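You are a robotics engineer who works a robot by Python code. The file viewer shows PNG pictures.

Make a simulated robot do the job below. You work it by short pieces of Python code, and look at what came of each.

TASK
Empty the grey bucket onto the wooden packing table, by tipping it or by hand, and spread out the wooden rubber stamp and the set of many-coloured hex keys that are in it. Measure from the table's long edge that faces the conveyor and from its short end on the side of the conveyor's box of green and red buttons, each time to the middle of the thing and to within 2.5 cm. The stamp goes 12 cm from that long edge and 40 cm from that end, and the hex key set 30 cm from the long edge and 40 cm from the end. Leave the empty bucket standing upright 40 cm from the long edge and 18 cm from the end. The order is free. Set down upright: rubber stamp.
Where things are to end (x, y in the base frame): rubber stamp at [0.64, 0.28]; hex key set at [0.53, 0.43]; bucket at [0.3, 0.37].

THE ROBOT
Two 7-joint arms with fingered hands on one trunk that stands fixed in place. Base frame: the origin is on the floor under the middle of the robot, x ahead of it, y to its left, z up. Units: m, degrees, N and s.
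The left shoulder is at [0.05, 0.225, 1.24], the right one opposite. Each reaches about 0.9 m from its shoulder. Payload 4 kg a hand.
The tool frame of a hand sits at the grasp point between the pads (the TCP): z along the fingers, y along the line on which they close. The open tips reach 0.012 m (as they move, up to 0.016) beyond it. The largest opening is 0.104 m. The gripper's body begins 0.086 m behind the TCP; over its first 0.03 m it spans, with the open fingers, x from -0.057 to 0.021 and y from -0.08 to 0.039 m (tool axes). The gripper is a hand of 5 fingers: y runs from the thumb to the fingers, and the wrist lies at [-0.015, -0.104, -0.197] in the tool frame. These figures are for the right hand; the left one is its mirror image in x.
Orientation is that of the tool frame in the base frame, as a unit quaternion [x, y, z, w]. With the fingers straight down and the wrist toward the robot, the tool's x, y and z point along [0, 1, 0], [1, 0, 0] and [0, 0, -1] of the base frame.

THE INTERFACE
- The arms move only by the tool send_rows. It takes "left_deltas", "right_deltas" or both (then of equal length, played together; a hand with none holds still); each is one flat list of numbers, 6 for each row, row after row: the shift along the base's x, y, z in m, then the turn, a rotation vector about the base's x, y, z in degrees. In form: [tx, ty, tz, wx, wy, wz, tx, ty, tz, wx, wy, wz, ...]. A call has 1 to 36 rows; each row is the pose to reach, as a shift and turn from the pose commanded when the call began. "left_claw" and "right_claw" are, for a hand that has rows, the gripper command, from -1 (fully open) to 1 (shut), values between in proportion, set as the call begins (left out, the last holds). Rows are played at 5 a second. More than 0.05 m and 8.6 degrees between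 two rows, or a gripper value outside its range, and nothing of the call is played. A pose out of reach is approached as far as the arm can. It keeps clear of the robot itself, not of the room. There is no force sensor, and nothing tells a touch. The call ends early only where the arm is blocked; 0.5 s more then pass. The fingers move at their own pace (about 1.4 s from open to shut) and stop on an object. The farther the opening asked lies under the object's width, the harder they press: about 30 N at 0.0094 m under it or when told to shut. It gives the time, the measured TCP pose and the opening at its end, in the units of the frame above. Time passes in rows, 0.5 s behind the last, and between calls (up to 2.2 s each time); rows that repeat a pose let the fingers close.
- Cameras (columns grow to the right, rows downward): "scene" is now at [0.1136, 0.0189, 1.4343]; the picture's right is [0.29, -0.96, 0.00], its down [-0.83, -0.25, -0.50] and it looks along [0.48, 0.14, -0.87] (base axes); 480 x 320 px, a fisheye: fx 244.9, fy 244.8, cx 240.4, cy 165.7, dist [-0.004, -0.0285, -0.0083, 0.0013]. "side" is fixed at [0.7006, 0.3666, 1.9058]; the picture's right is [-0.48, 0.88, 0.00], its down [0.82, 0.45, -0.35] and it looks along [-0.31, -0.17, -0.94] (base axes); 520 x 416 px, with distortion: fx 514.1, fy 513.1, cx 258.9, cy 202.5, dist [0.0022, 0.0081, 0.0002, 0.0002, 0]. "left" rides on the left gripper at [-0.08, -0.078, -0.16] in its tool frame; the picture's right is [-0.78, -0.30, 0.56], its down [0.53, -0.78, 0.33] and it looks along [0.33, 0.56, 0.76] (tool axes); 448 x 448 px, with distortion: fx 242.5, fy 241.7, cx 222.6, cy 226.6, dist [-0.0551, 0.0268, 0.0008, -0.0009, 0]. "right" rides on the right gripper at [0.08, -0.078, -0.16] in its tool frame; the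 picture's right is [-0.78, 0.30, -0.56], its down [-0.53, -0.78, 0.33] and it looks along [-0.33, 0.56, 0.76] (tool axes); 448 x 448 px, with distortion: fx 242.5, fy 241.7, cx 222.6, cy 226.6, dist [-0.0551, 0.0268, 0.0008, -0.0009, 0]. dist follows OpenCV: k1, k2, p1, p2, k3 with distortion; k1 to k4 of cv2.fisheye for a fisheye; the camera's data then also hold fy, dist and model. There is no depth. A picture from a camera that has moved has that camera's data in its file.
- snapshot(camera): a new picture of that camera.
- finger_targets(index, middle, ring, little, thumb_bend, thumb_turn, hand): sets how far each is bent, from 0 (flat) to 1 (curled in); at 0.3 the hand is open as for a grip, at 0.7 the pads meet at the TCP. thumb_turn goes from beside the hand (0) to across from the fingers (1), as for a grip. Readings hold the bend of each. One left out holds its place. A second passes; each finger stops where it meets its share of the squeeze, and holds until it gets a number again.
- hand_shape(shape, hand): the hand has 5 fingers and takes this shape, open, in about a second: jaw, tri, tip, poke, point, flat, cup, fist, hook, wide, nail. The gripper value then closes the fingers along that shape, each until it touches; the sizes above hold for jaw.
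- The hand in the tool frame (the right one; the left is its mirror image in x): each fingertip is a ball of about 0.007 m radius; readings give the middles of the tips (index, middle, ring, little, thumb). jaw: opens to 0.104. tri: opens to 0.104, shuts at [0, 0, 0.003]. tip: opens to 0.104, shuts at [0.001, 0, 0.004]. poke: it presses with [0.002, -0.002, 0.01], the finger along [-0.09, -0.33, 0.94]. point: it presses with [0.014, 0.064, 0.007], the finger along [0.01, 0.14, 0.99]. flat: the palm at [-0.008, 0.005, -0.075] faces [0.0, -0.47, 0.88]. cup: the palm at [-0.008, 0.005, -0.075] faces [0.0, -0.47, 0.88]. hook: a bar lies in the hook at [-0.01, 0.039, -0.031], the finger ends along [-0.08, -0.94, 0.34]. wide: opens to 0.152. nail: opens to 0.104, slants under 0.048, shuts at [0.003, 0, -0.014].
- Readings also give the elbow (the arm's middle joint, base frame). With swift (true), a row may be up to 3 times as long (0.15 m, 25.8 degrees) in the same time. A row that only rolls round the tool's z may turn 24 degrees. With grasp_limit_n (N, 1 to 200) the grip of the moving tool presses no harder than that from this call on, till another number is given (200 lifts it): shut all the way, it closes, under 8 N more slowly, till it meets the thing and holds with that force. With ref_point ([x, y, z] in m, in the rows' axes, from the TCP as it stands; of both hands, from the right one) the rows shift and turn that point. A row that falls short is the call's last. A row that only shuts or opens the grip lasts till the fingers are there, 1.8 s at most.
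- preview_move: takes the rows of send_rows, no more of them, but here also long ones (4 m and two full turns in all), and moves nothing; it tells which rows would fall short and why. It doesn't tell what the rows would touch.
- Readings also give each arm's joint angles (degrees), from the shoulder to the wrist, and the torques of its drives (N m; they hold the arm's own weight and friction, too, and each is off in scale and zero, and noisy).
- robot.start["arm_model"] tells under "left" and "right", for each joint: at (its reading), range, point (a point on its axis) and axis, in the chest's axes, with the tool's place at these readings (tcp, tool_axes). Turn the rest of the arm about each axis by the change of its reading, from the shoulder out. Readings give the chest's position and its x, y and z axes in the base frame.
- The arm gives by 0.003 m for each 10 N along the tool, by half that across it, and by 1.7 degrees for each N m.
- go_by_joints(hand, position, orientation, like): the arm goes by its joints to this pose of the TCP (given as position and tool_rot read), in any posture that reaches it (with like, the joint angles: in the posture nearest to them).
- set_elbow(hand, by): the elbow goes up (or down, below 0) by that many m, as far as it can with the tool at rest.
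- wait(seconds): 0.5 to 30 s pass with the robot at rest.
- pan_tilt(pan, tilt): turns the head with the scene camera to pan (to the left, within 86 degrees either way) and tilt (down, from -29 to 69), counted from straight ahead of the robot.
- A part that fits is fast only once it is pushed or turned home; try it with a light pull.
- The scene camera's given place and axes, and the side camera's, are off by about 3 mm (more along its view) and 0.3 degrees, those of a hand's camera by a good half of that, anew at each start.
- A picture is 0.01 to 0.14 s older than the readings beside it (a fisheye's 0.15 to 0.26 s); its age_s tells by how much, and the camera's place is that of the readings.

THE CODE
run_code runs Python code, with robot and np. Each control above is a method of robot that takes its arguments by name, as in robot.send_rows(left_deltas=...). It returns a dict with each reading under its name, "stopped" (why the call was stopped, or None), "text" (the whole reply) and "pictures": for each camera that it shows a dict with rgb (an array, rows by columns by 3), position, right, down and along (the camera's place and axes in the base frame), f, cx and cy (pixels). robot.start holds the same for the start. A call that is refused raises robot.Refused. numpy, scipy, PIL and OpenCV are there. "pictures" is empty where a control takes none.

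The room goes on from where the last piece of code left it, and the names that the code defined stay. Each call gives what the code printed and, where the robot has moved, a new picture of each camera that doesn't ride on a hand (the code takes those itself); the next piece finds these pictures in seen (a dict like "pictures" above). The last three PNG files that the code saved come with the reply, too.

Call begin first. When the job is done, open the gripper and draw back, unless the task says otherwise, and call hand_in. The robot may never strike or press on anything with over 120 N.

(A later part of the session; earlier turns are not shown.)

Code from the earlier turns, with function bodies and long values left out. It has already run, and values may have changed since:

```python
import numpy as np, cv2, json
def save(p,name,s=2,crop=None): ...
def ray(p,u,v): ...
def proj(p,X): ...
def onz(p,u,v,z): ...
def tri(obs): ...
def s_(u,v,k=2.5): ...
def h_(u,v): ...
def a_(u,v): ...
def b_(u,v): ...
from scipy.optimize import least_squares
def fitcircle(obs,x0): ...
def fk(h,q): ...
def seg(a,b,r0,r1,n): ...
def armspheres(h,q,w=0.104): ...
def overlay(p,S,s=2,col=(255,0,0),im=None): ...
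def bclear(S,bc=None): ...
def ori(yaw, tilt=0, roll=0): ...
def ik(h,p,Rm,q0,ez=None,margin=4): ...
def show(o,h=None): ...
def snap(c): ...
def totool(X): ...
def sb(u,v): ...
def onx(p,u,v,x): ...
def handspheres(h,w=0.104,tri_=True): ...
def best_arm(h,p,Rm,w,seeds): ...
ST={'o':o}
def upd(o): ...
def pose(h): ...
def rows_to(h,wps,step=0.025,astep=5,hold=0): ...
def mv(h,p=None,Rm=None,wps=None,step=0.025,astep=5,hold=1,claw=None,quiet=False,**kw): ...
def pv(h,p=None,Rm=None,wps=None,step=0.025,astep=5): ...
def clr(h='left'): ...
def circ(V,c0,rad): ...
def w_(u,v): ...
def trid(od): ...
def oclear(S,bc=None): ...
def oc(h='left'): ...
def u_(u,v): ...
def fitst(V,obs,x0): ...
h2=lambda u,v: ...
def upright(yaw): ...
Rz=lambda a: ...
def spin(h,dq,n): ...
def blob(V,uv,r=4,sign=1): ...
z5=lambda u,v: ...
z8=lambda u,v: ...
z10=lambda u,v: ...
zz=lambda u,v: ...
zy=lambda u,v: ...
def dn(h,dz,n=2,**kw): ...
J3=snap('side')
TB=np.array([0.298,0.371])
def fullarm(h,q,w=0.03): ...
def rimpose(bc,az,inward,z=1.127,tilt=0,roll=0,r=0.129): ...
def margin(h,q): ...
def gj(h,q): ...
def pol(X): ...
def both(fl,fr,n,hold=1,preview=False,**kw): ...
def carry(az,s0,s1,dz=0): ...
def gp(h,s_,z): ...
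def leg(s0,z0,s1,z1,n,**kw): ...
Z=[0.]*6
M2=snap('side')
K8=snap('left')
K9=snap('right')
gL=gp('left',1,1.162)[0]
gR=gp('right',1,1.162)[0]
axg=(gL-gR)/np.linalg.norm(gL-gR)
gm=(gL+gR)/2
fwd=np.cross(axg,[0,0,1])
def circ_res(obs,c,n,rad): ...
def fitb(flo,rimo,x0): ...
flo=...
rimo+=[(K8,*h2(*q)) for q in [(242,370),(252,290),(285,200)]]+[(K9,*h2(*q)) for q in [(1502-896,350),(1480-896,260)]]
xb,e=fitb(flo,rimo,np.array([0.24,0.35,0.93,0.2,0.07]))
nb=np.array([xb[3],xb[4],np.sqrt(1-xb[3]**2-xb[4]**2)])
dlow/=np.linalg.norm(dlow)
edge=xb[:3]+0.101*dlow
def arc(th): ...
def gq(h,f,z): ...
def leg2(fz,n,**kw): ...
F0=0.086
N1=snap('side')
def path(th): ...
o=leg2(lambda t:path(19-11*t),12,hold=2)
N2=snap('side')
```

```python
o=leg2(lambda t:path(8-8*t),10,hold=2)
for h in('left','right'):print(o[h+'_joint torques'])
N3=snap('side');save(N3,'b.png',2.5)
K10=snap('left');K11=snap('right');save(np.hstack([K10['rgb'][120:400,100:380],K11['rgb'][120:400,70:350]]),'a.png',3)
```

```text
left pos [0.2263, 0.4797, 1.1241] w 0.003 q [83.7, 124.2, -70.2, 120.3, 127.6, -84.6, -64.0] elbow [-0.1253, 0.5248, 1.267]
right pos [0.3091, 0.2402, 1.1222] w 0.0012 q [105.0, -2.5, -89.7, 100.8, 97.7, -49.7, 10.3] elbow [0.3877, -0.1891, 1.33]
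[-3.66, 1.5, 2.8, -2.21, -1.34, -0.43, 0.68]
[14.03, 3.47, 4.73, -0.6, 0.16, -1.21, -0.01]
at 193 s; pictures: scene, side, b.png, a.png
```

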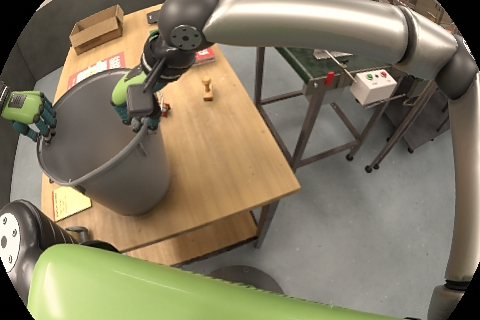

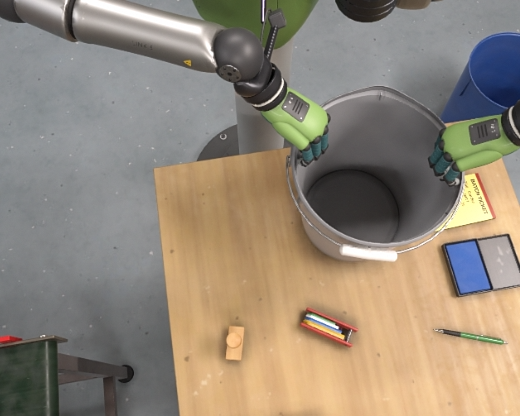

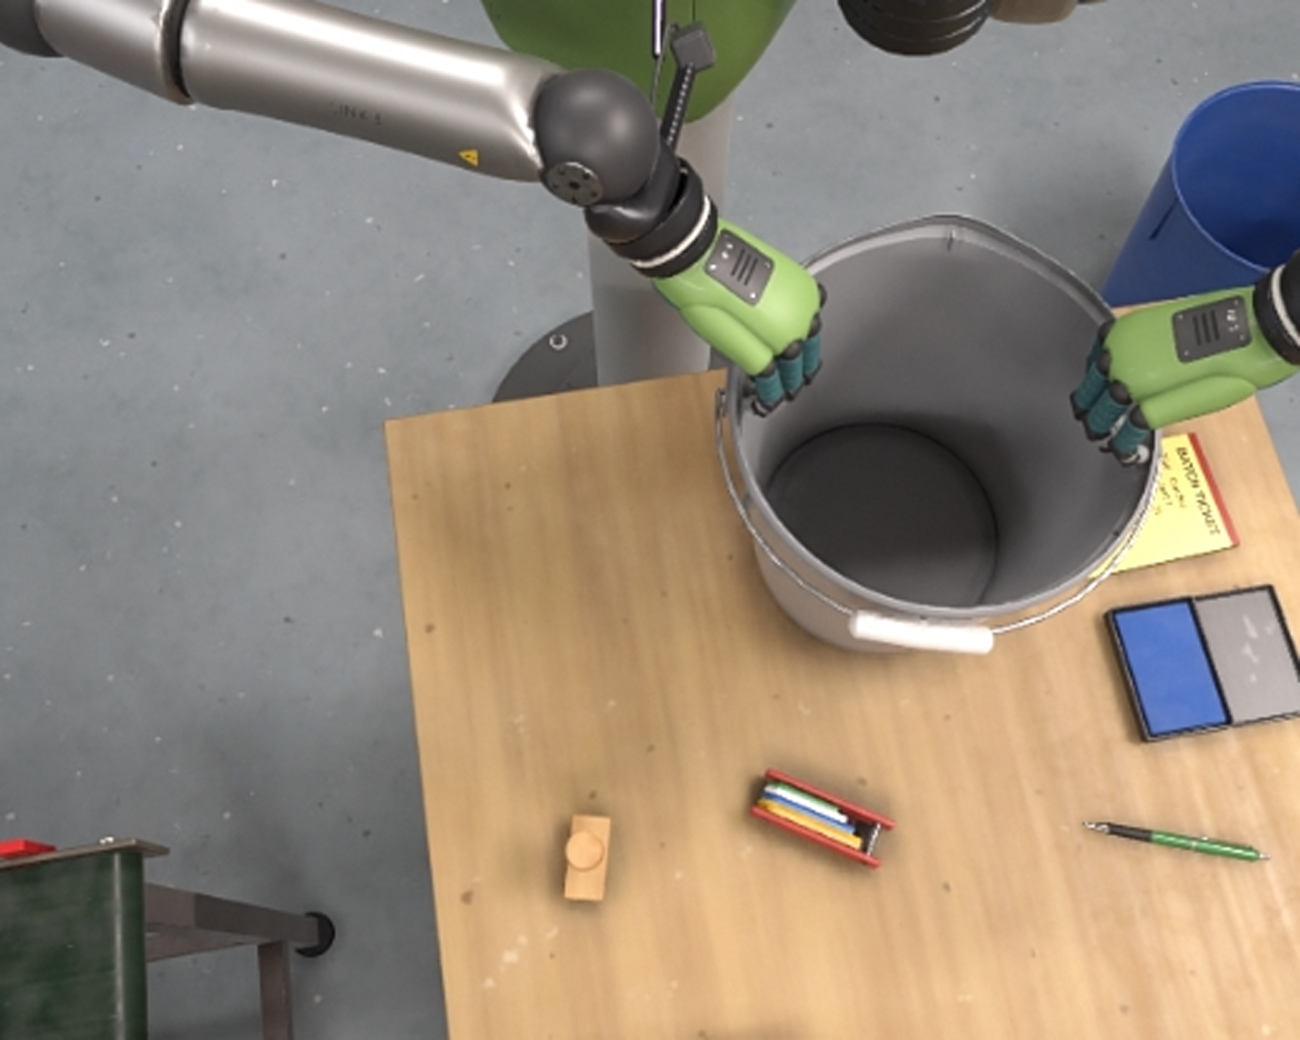

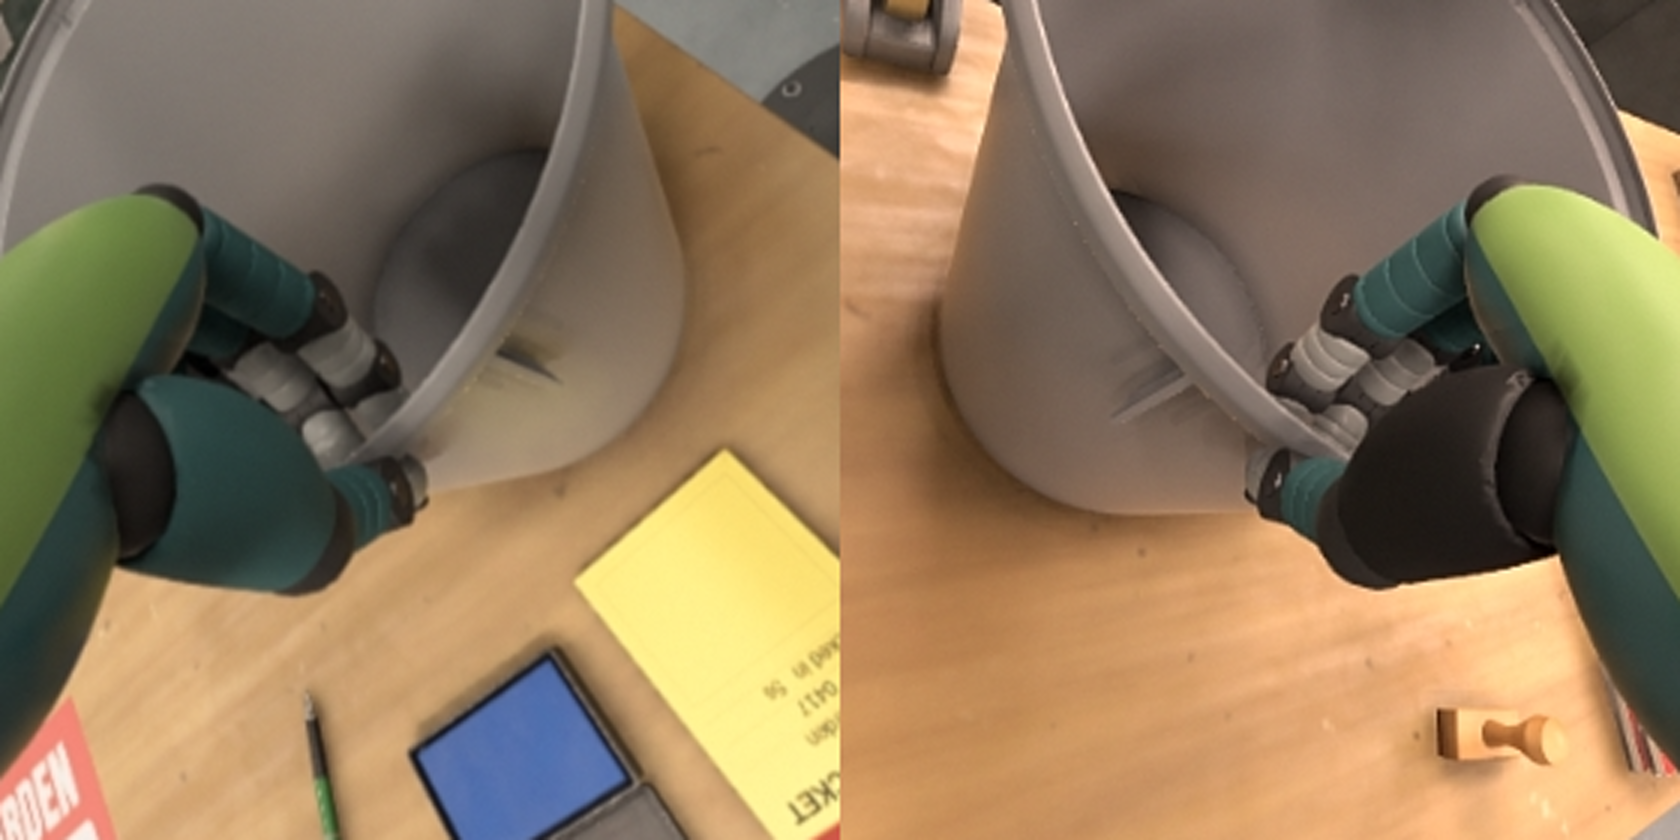

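```python
up=[0,0,0.003,0,0,0]
o=upd(robot.send_rows(left_deltas=up*2,right_deltas=up*2))
o=upd(robot.send_rows(left_deltas=Z*3,right_deltas=Z*3,left_claw=0.6,right_claw=0.6));show(o)
o=upd(robot.send_rows(left_deltas=Z*3,right_deltas=Z*3,left_claw=0.0,right_claw=0.0));show(o)
o=leg2(lambda t:(0,1.122+0.07*t),7,hold=1)
N4=snap('side');save(N4,'b.png',2.5)
```

```text
left pos [0.2244, 0.4818, 1.1215] w 0.0205 q [82.4, 123.0, -69.8, 119.5, 127.3, -85.9, -62.3] elbow [-0.1247, 0.5294, 1.2693]
right pos [0.309, 0.2387, 1.1213] w 0.0226 q [105.0, -2.5, -89.5, 100.6, 98.5, -50.6, 10.3] elbow [0.3867, -0.1889, 1.3306]
left pos [0.2243, 0.4821, 1.1213] w 0.0504 q [82.4, 123.0, -69.8, 119.5, 127.3, -85.9, -62.3] elbow [-0.1247, 0.5294, 1.2693]
right pos [0.3089, 0.2388, 1.1212] w 0.0516 q [105.0, -2.5, -89.5, 100.7, 98.5, -50.6, 10.3] elbow [0.3867, -0.1889, 1.3306]
left pos [0.2252, 0.4821, 1.1923] w 0.0509 q [81.4, 119.4, -56.4, 114.9, 132.1, -95.6, -55.7] elbow [-0.1063, 0.5393, 1.2735]
right pos [0.3099, 0.2395, 1.1922] w 0.0516 q [113.9, -2.0, -86.4, 96.5, 110.6, -53.0, 5.6] elbow [0.3685, -0.1927, 1.3833]
at 199 s; pictures: scene, side, b.png
```

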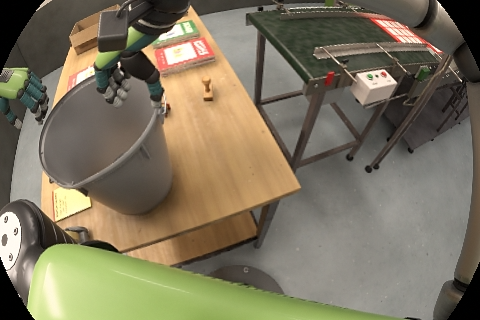

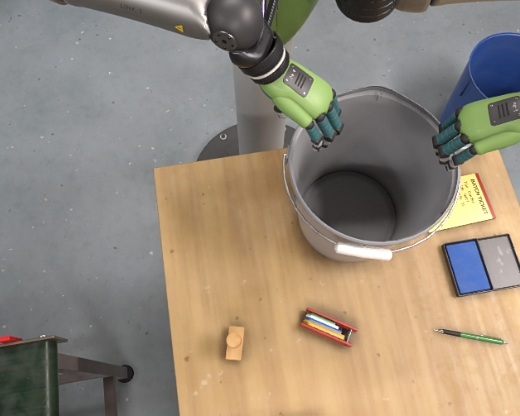

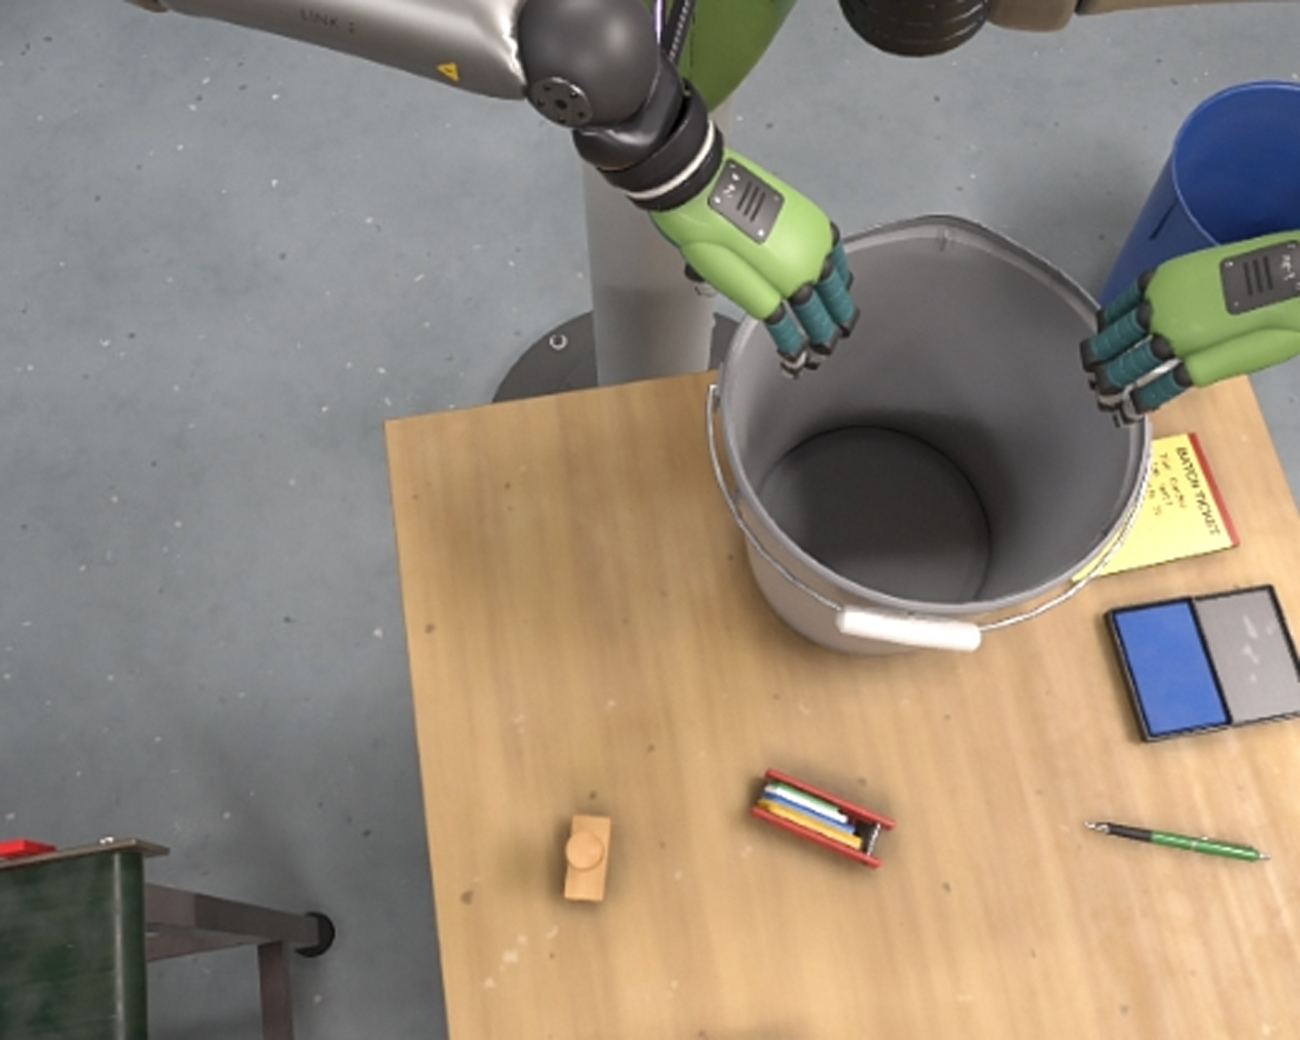

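```python
p,Rm=pose('right');wp=[([0.36,0.14,1.23],Rm),([0.45,-0.12,1.22],Rm)]
r_=pv('right',wps=wp)
if 'every row' in r_['text']: mv('right',wps=wp,claw=-1)
p,Rm=pose('left');wp=[([0.25,0.62,1.23],Rz(-15)@Rm)]
r_=pv('left',wps=wp)
if 'every row' in r_['text']: mv('left',wps=wp,claw=-1)
o=upd(robot.wait(seconds=1))
E1=snap('side');E2=snap('left');E3=snap('right');save(E1,'a.png',2.5);save(np.hstack([E2['rgb'],E3['rgb']]),'b.png',2)
```

```text
every row is in reach
right fingertips at the last pose, as now bent (base frame): [[0.441, -0.088, 1.216], [0.458, -0.087, 1.216], [0.474, -0.084, 1.22], [0.488, -0.081, 1.232], [0.453, -0.155, 1.217]]
right pos [0.4481, -0.1213, 1.2181] w 0.103 q [102.6, 48.4, -76.6, 102.4, 125.6, -79.9, -35.4] elbow [0.29, -0.4743, 1.296]
every row is in reach
left fingertips at the last pose, as now bent (base frame): [[0.252, 0.586, 1.222], [0.269, 0.59, 1.222], [0.285, 0.592, 1.226], [0.301, 0.593, 1.237], [0.243, 0.652, 1.231]]
left pos [0.2499, 0.6192, 1.2288] w 0.0988 q [57.3, 107.9, -36.5, 78.8, 128.5, -115.2, -86.3] elbow [-0.0238, 0.5621, 1.3051]
at 206 s; pictures: scene, side, a.png, b.png
```

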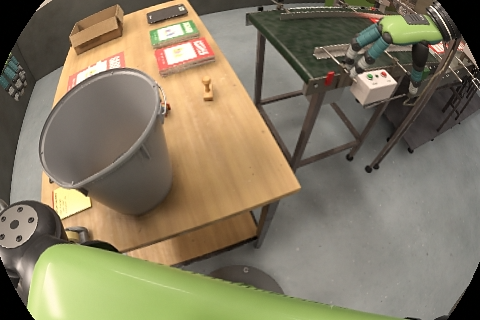

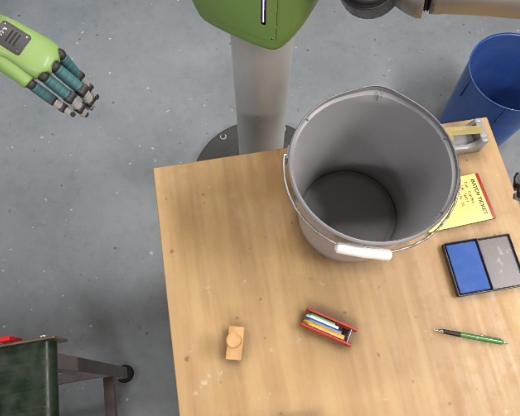

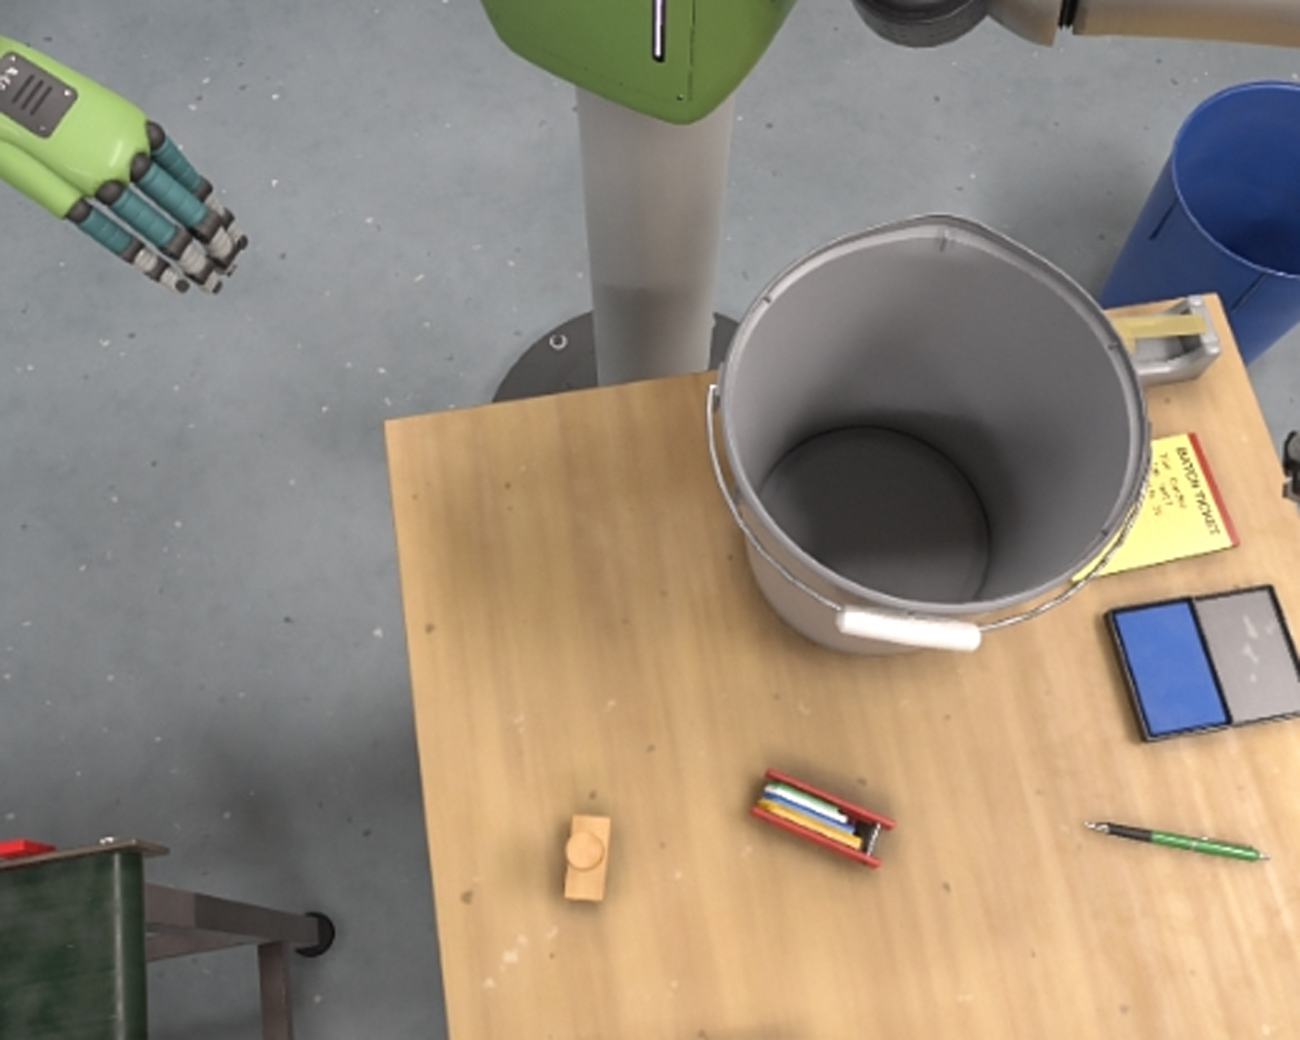

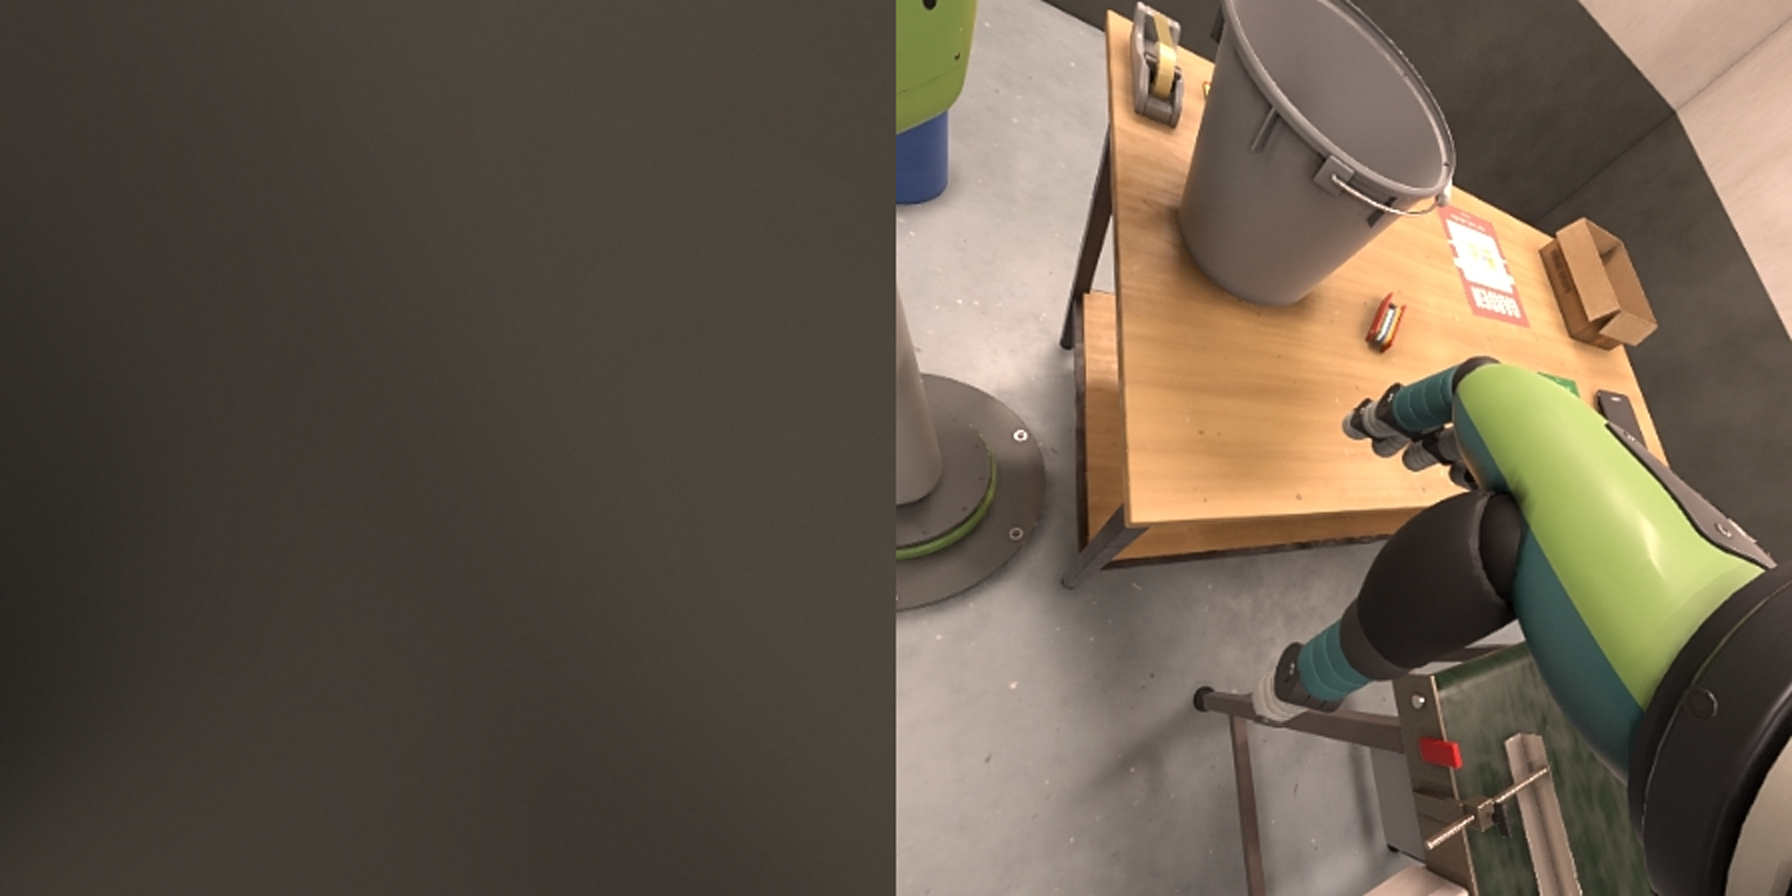

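```python
q=np.array(ST['o']['left_joint angles']);SS=armspheres('left',q);print('camera to forearm',(np.linalg.norm(SS[-14:,:3]-SS[47,:3],axis=1)-SS[-14:,3]-SS[47,3]).min(),ST['o']['left_joint torques'])
wp=[([0.28,0.60,1.22],ori(-60,0)),([0.40,0.62,1.22],ori(-25,-10))]
r_=pv('left',wps=wp)
if 'every row' in r_['text']: mv('left',wps=wp)
o=upd(robot.wait(seconds=1));print(o['left_joint torques'])
E1=snap('side');E2=snap('left');save(E2,'b.png',2)
ZT=0.882
c0=onz(E1,*s_(385,421),ZT)[:2];e1=onz(E1,*s_(448,1035),ZT)[:2]-c0;e1/=np.linalg.norm(e1);e2=onz(E1,*s_(1215,293),ZT)[:2]-c0;e2/=np.linalg.norm(e2)
print(c0,e1,e2,e1@e2)
def meas(n,X): d=X[:2]-c0;print(n,X[:2].round(3),'from long edge %.3f, from end %.3f'%(abs(e1[0]*d[1]-e1[1]*d[0]),abs(e2[0]*d[1]-e2[1]*d[0])))
meas('stamp',np.mean([onz(E1,*s_(*q),0.899) for q in [(573,815),(611,818),(602,901),(564,898)]],0))
meas('hex',np.mean([onz(E1,*s_(*q),0.909) for q in [(768,772),(894,824),(879,865),(752,811)]],0))
def fitz(obs,z): return least_squares(lambda x:[np.linalg.norm(onz(E1,*s_(*q),z)[:2]-x[:2])-x[2] for q in obs],[.3,.37,.1]).x
a_1=fitz([(762,485),(790,450),(860,426),(920,440),(970,485),(990,545),(982,590)],0.889);print(a_1);meas('bucket floor',a_1)
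a_2=fitz([(718,400),(730,345),(765,292),(1110,330),(1147,410),(1140,490),(1090,565),(1000,610),(900,614),(820,585),(750,515),(725,455)],1.1445);print(a_2);meas('bucket rim',a_2)
d=np.abs(E1['rgb'].astype(float)-J3['rgb']).mean(2);save(np.hstack([J3['rgb'],E1['rgb']]),'a.png',1.6)
```

```text
camera to forearm -0.048756103984374105 [1.94, 8.73, 8.22, -1.0, 0.77, 0.06, 0.0]
every row is in reach
left fingertips at the last pose, as now bent (base frame): [[0.45, 0.59, 1.228], [0.459, 0.605, 1.228], [0.466, 0.619, 1.232], [0.465, 0.637, 1.249], [0.349, 0.644, 1.209]]
left pos [0.4007, 0.6189, 1.2211] w 0.0988 q [53.7, 105.8, -39.7, 80.5, 130.4, -72.1, -45.9] elbow [-0.0079, 0.5639, 1.3038]
[3.17, 9.74, 9.64, -1.28, 0.82, 0.8, 0.0]
[ 0.4014 -0.0569] [0.7892 0.6141] [-0.6184  0.7858] -0.00547555114324848
stamp [0.64  0.282] from long edge 0.121, from end 0.397
hex [0.53  0.425] from long edge 0.301, from end 0.399
[0.2996 0.3601 0.1007]
bucket floor [0.3  0.36] from long edge 0.392, from end 0.178
[0.3038 0.3609 0.1388]
bucket rim [0.304 0.361] from long edge 0.390, from end 0.182
at 210 s; pictures: scene, side, b.png, a.png
```

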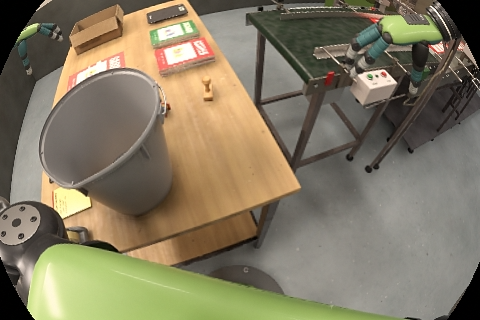

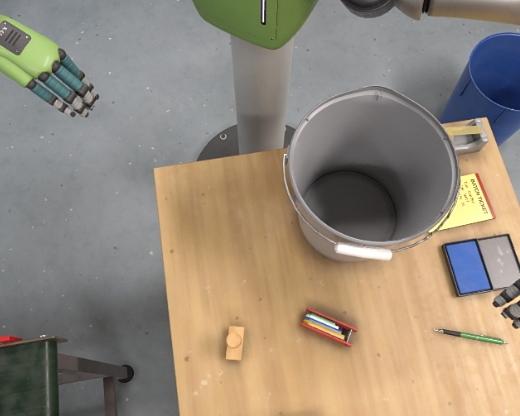

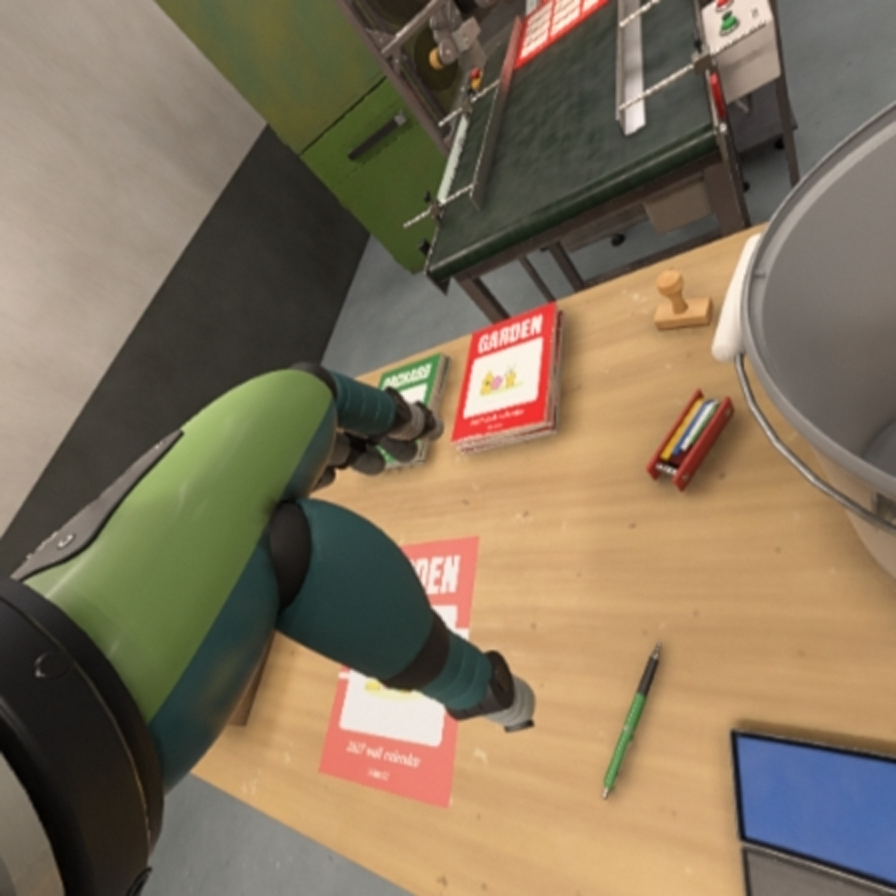

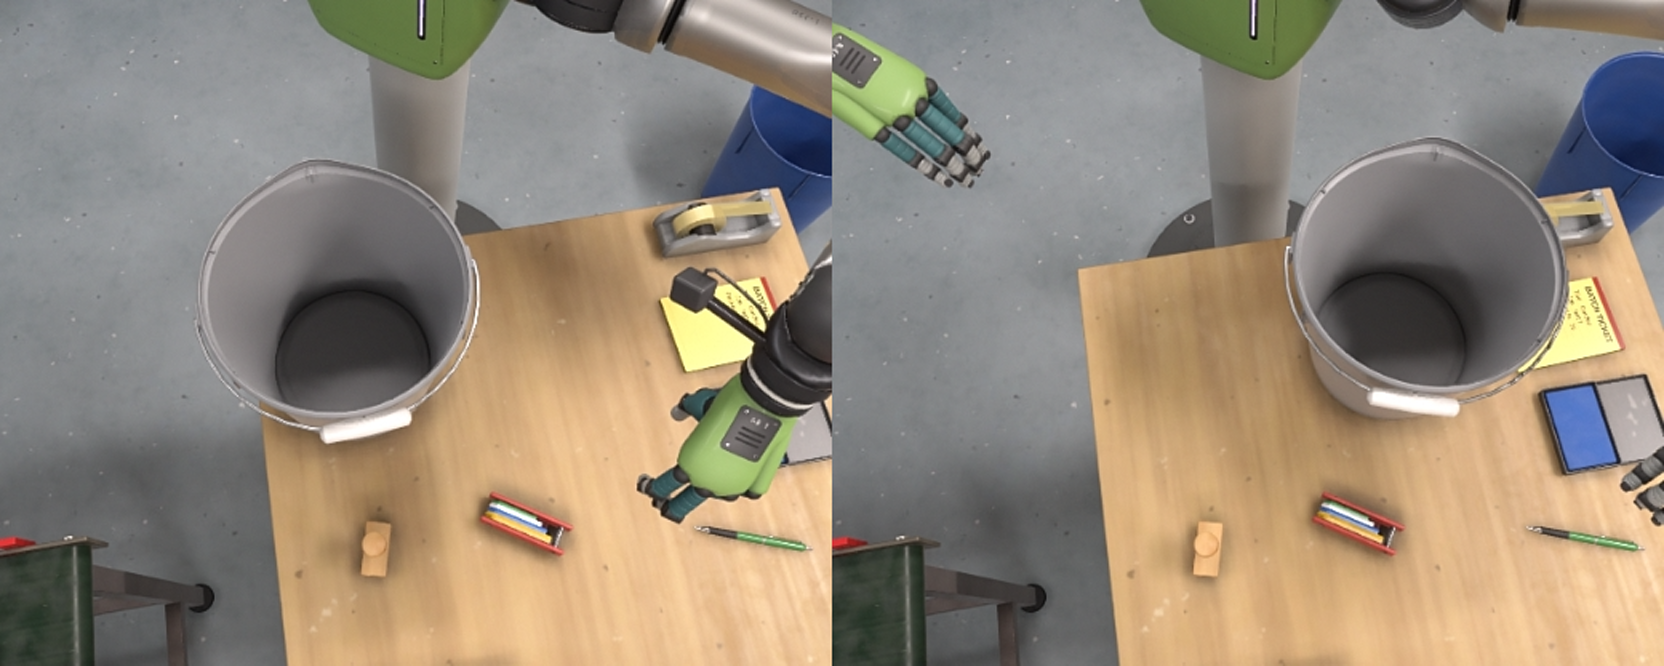

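Request:
hand_in()

```text
Handed in.
```

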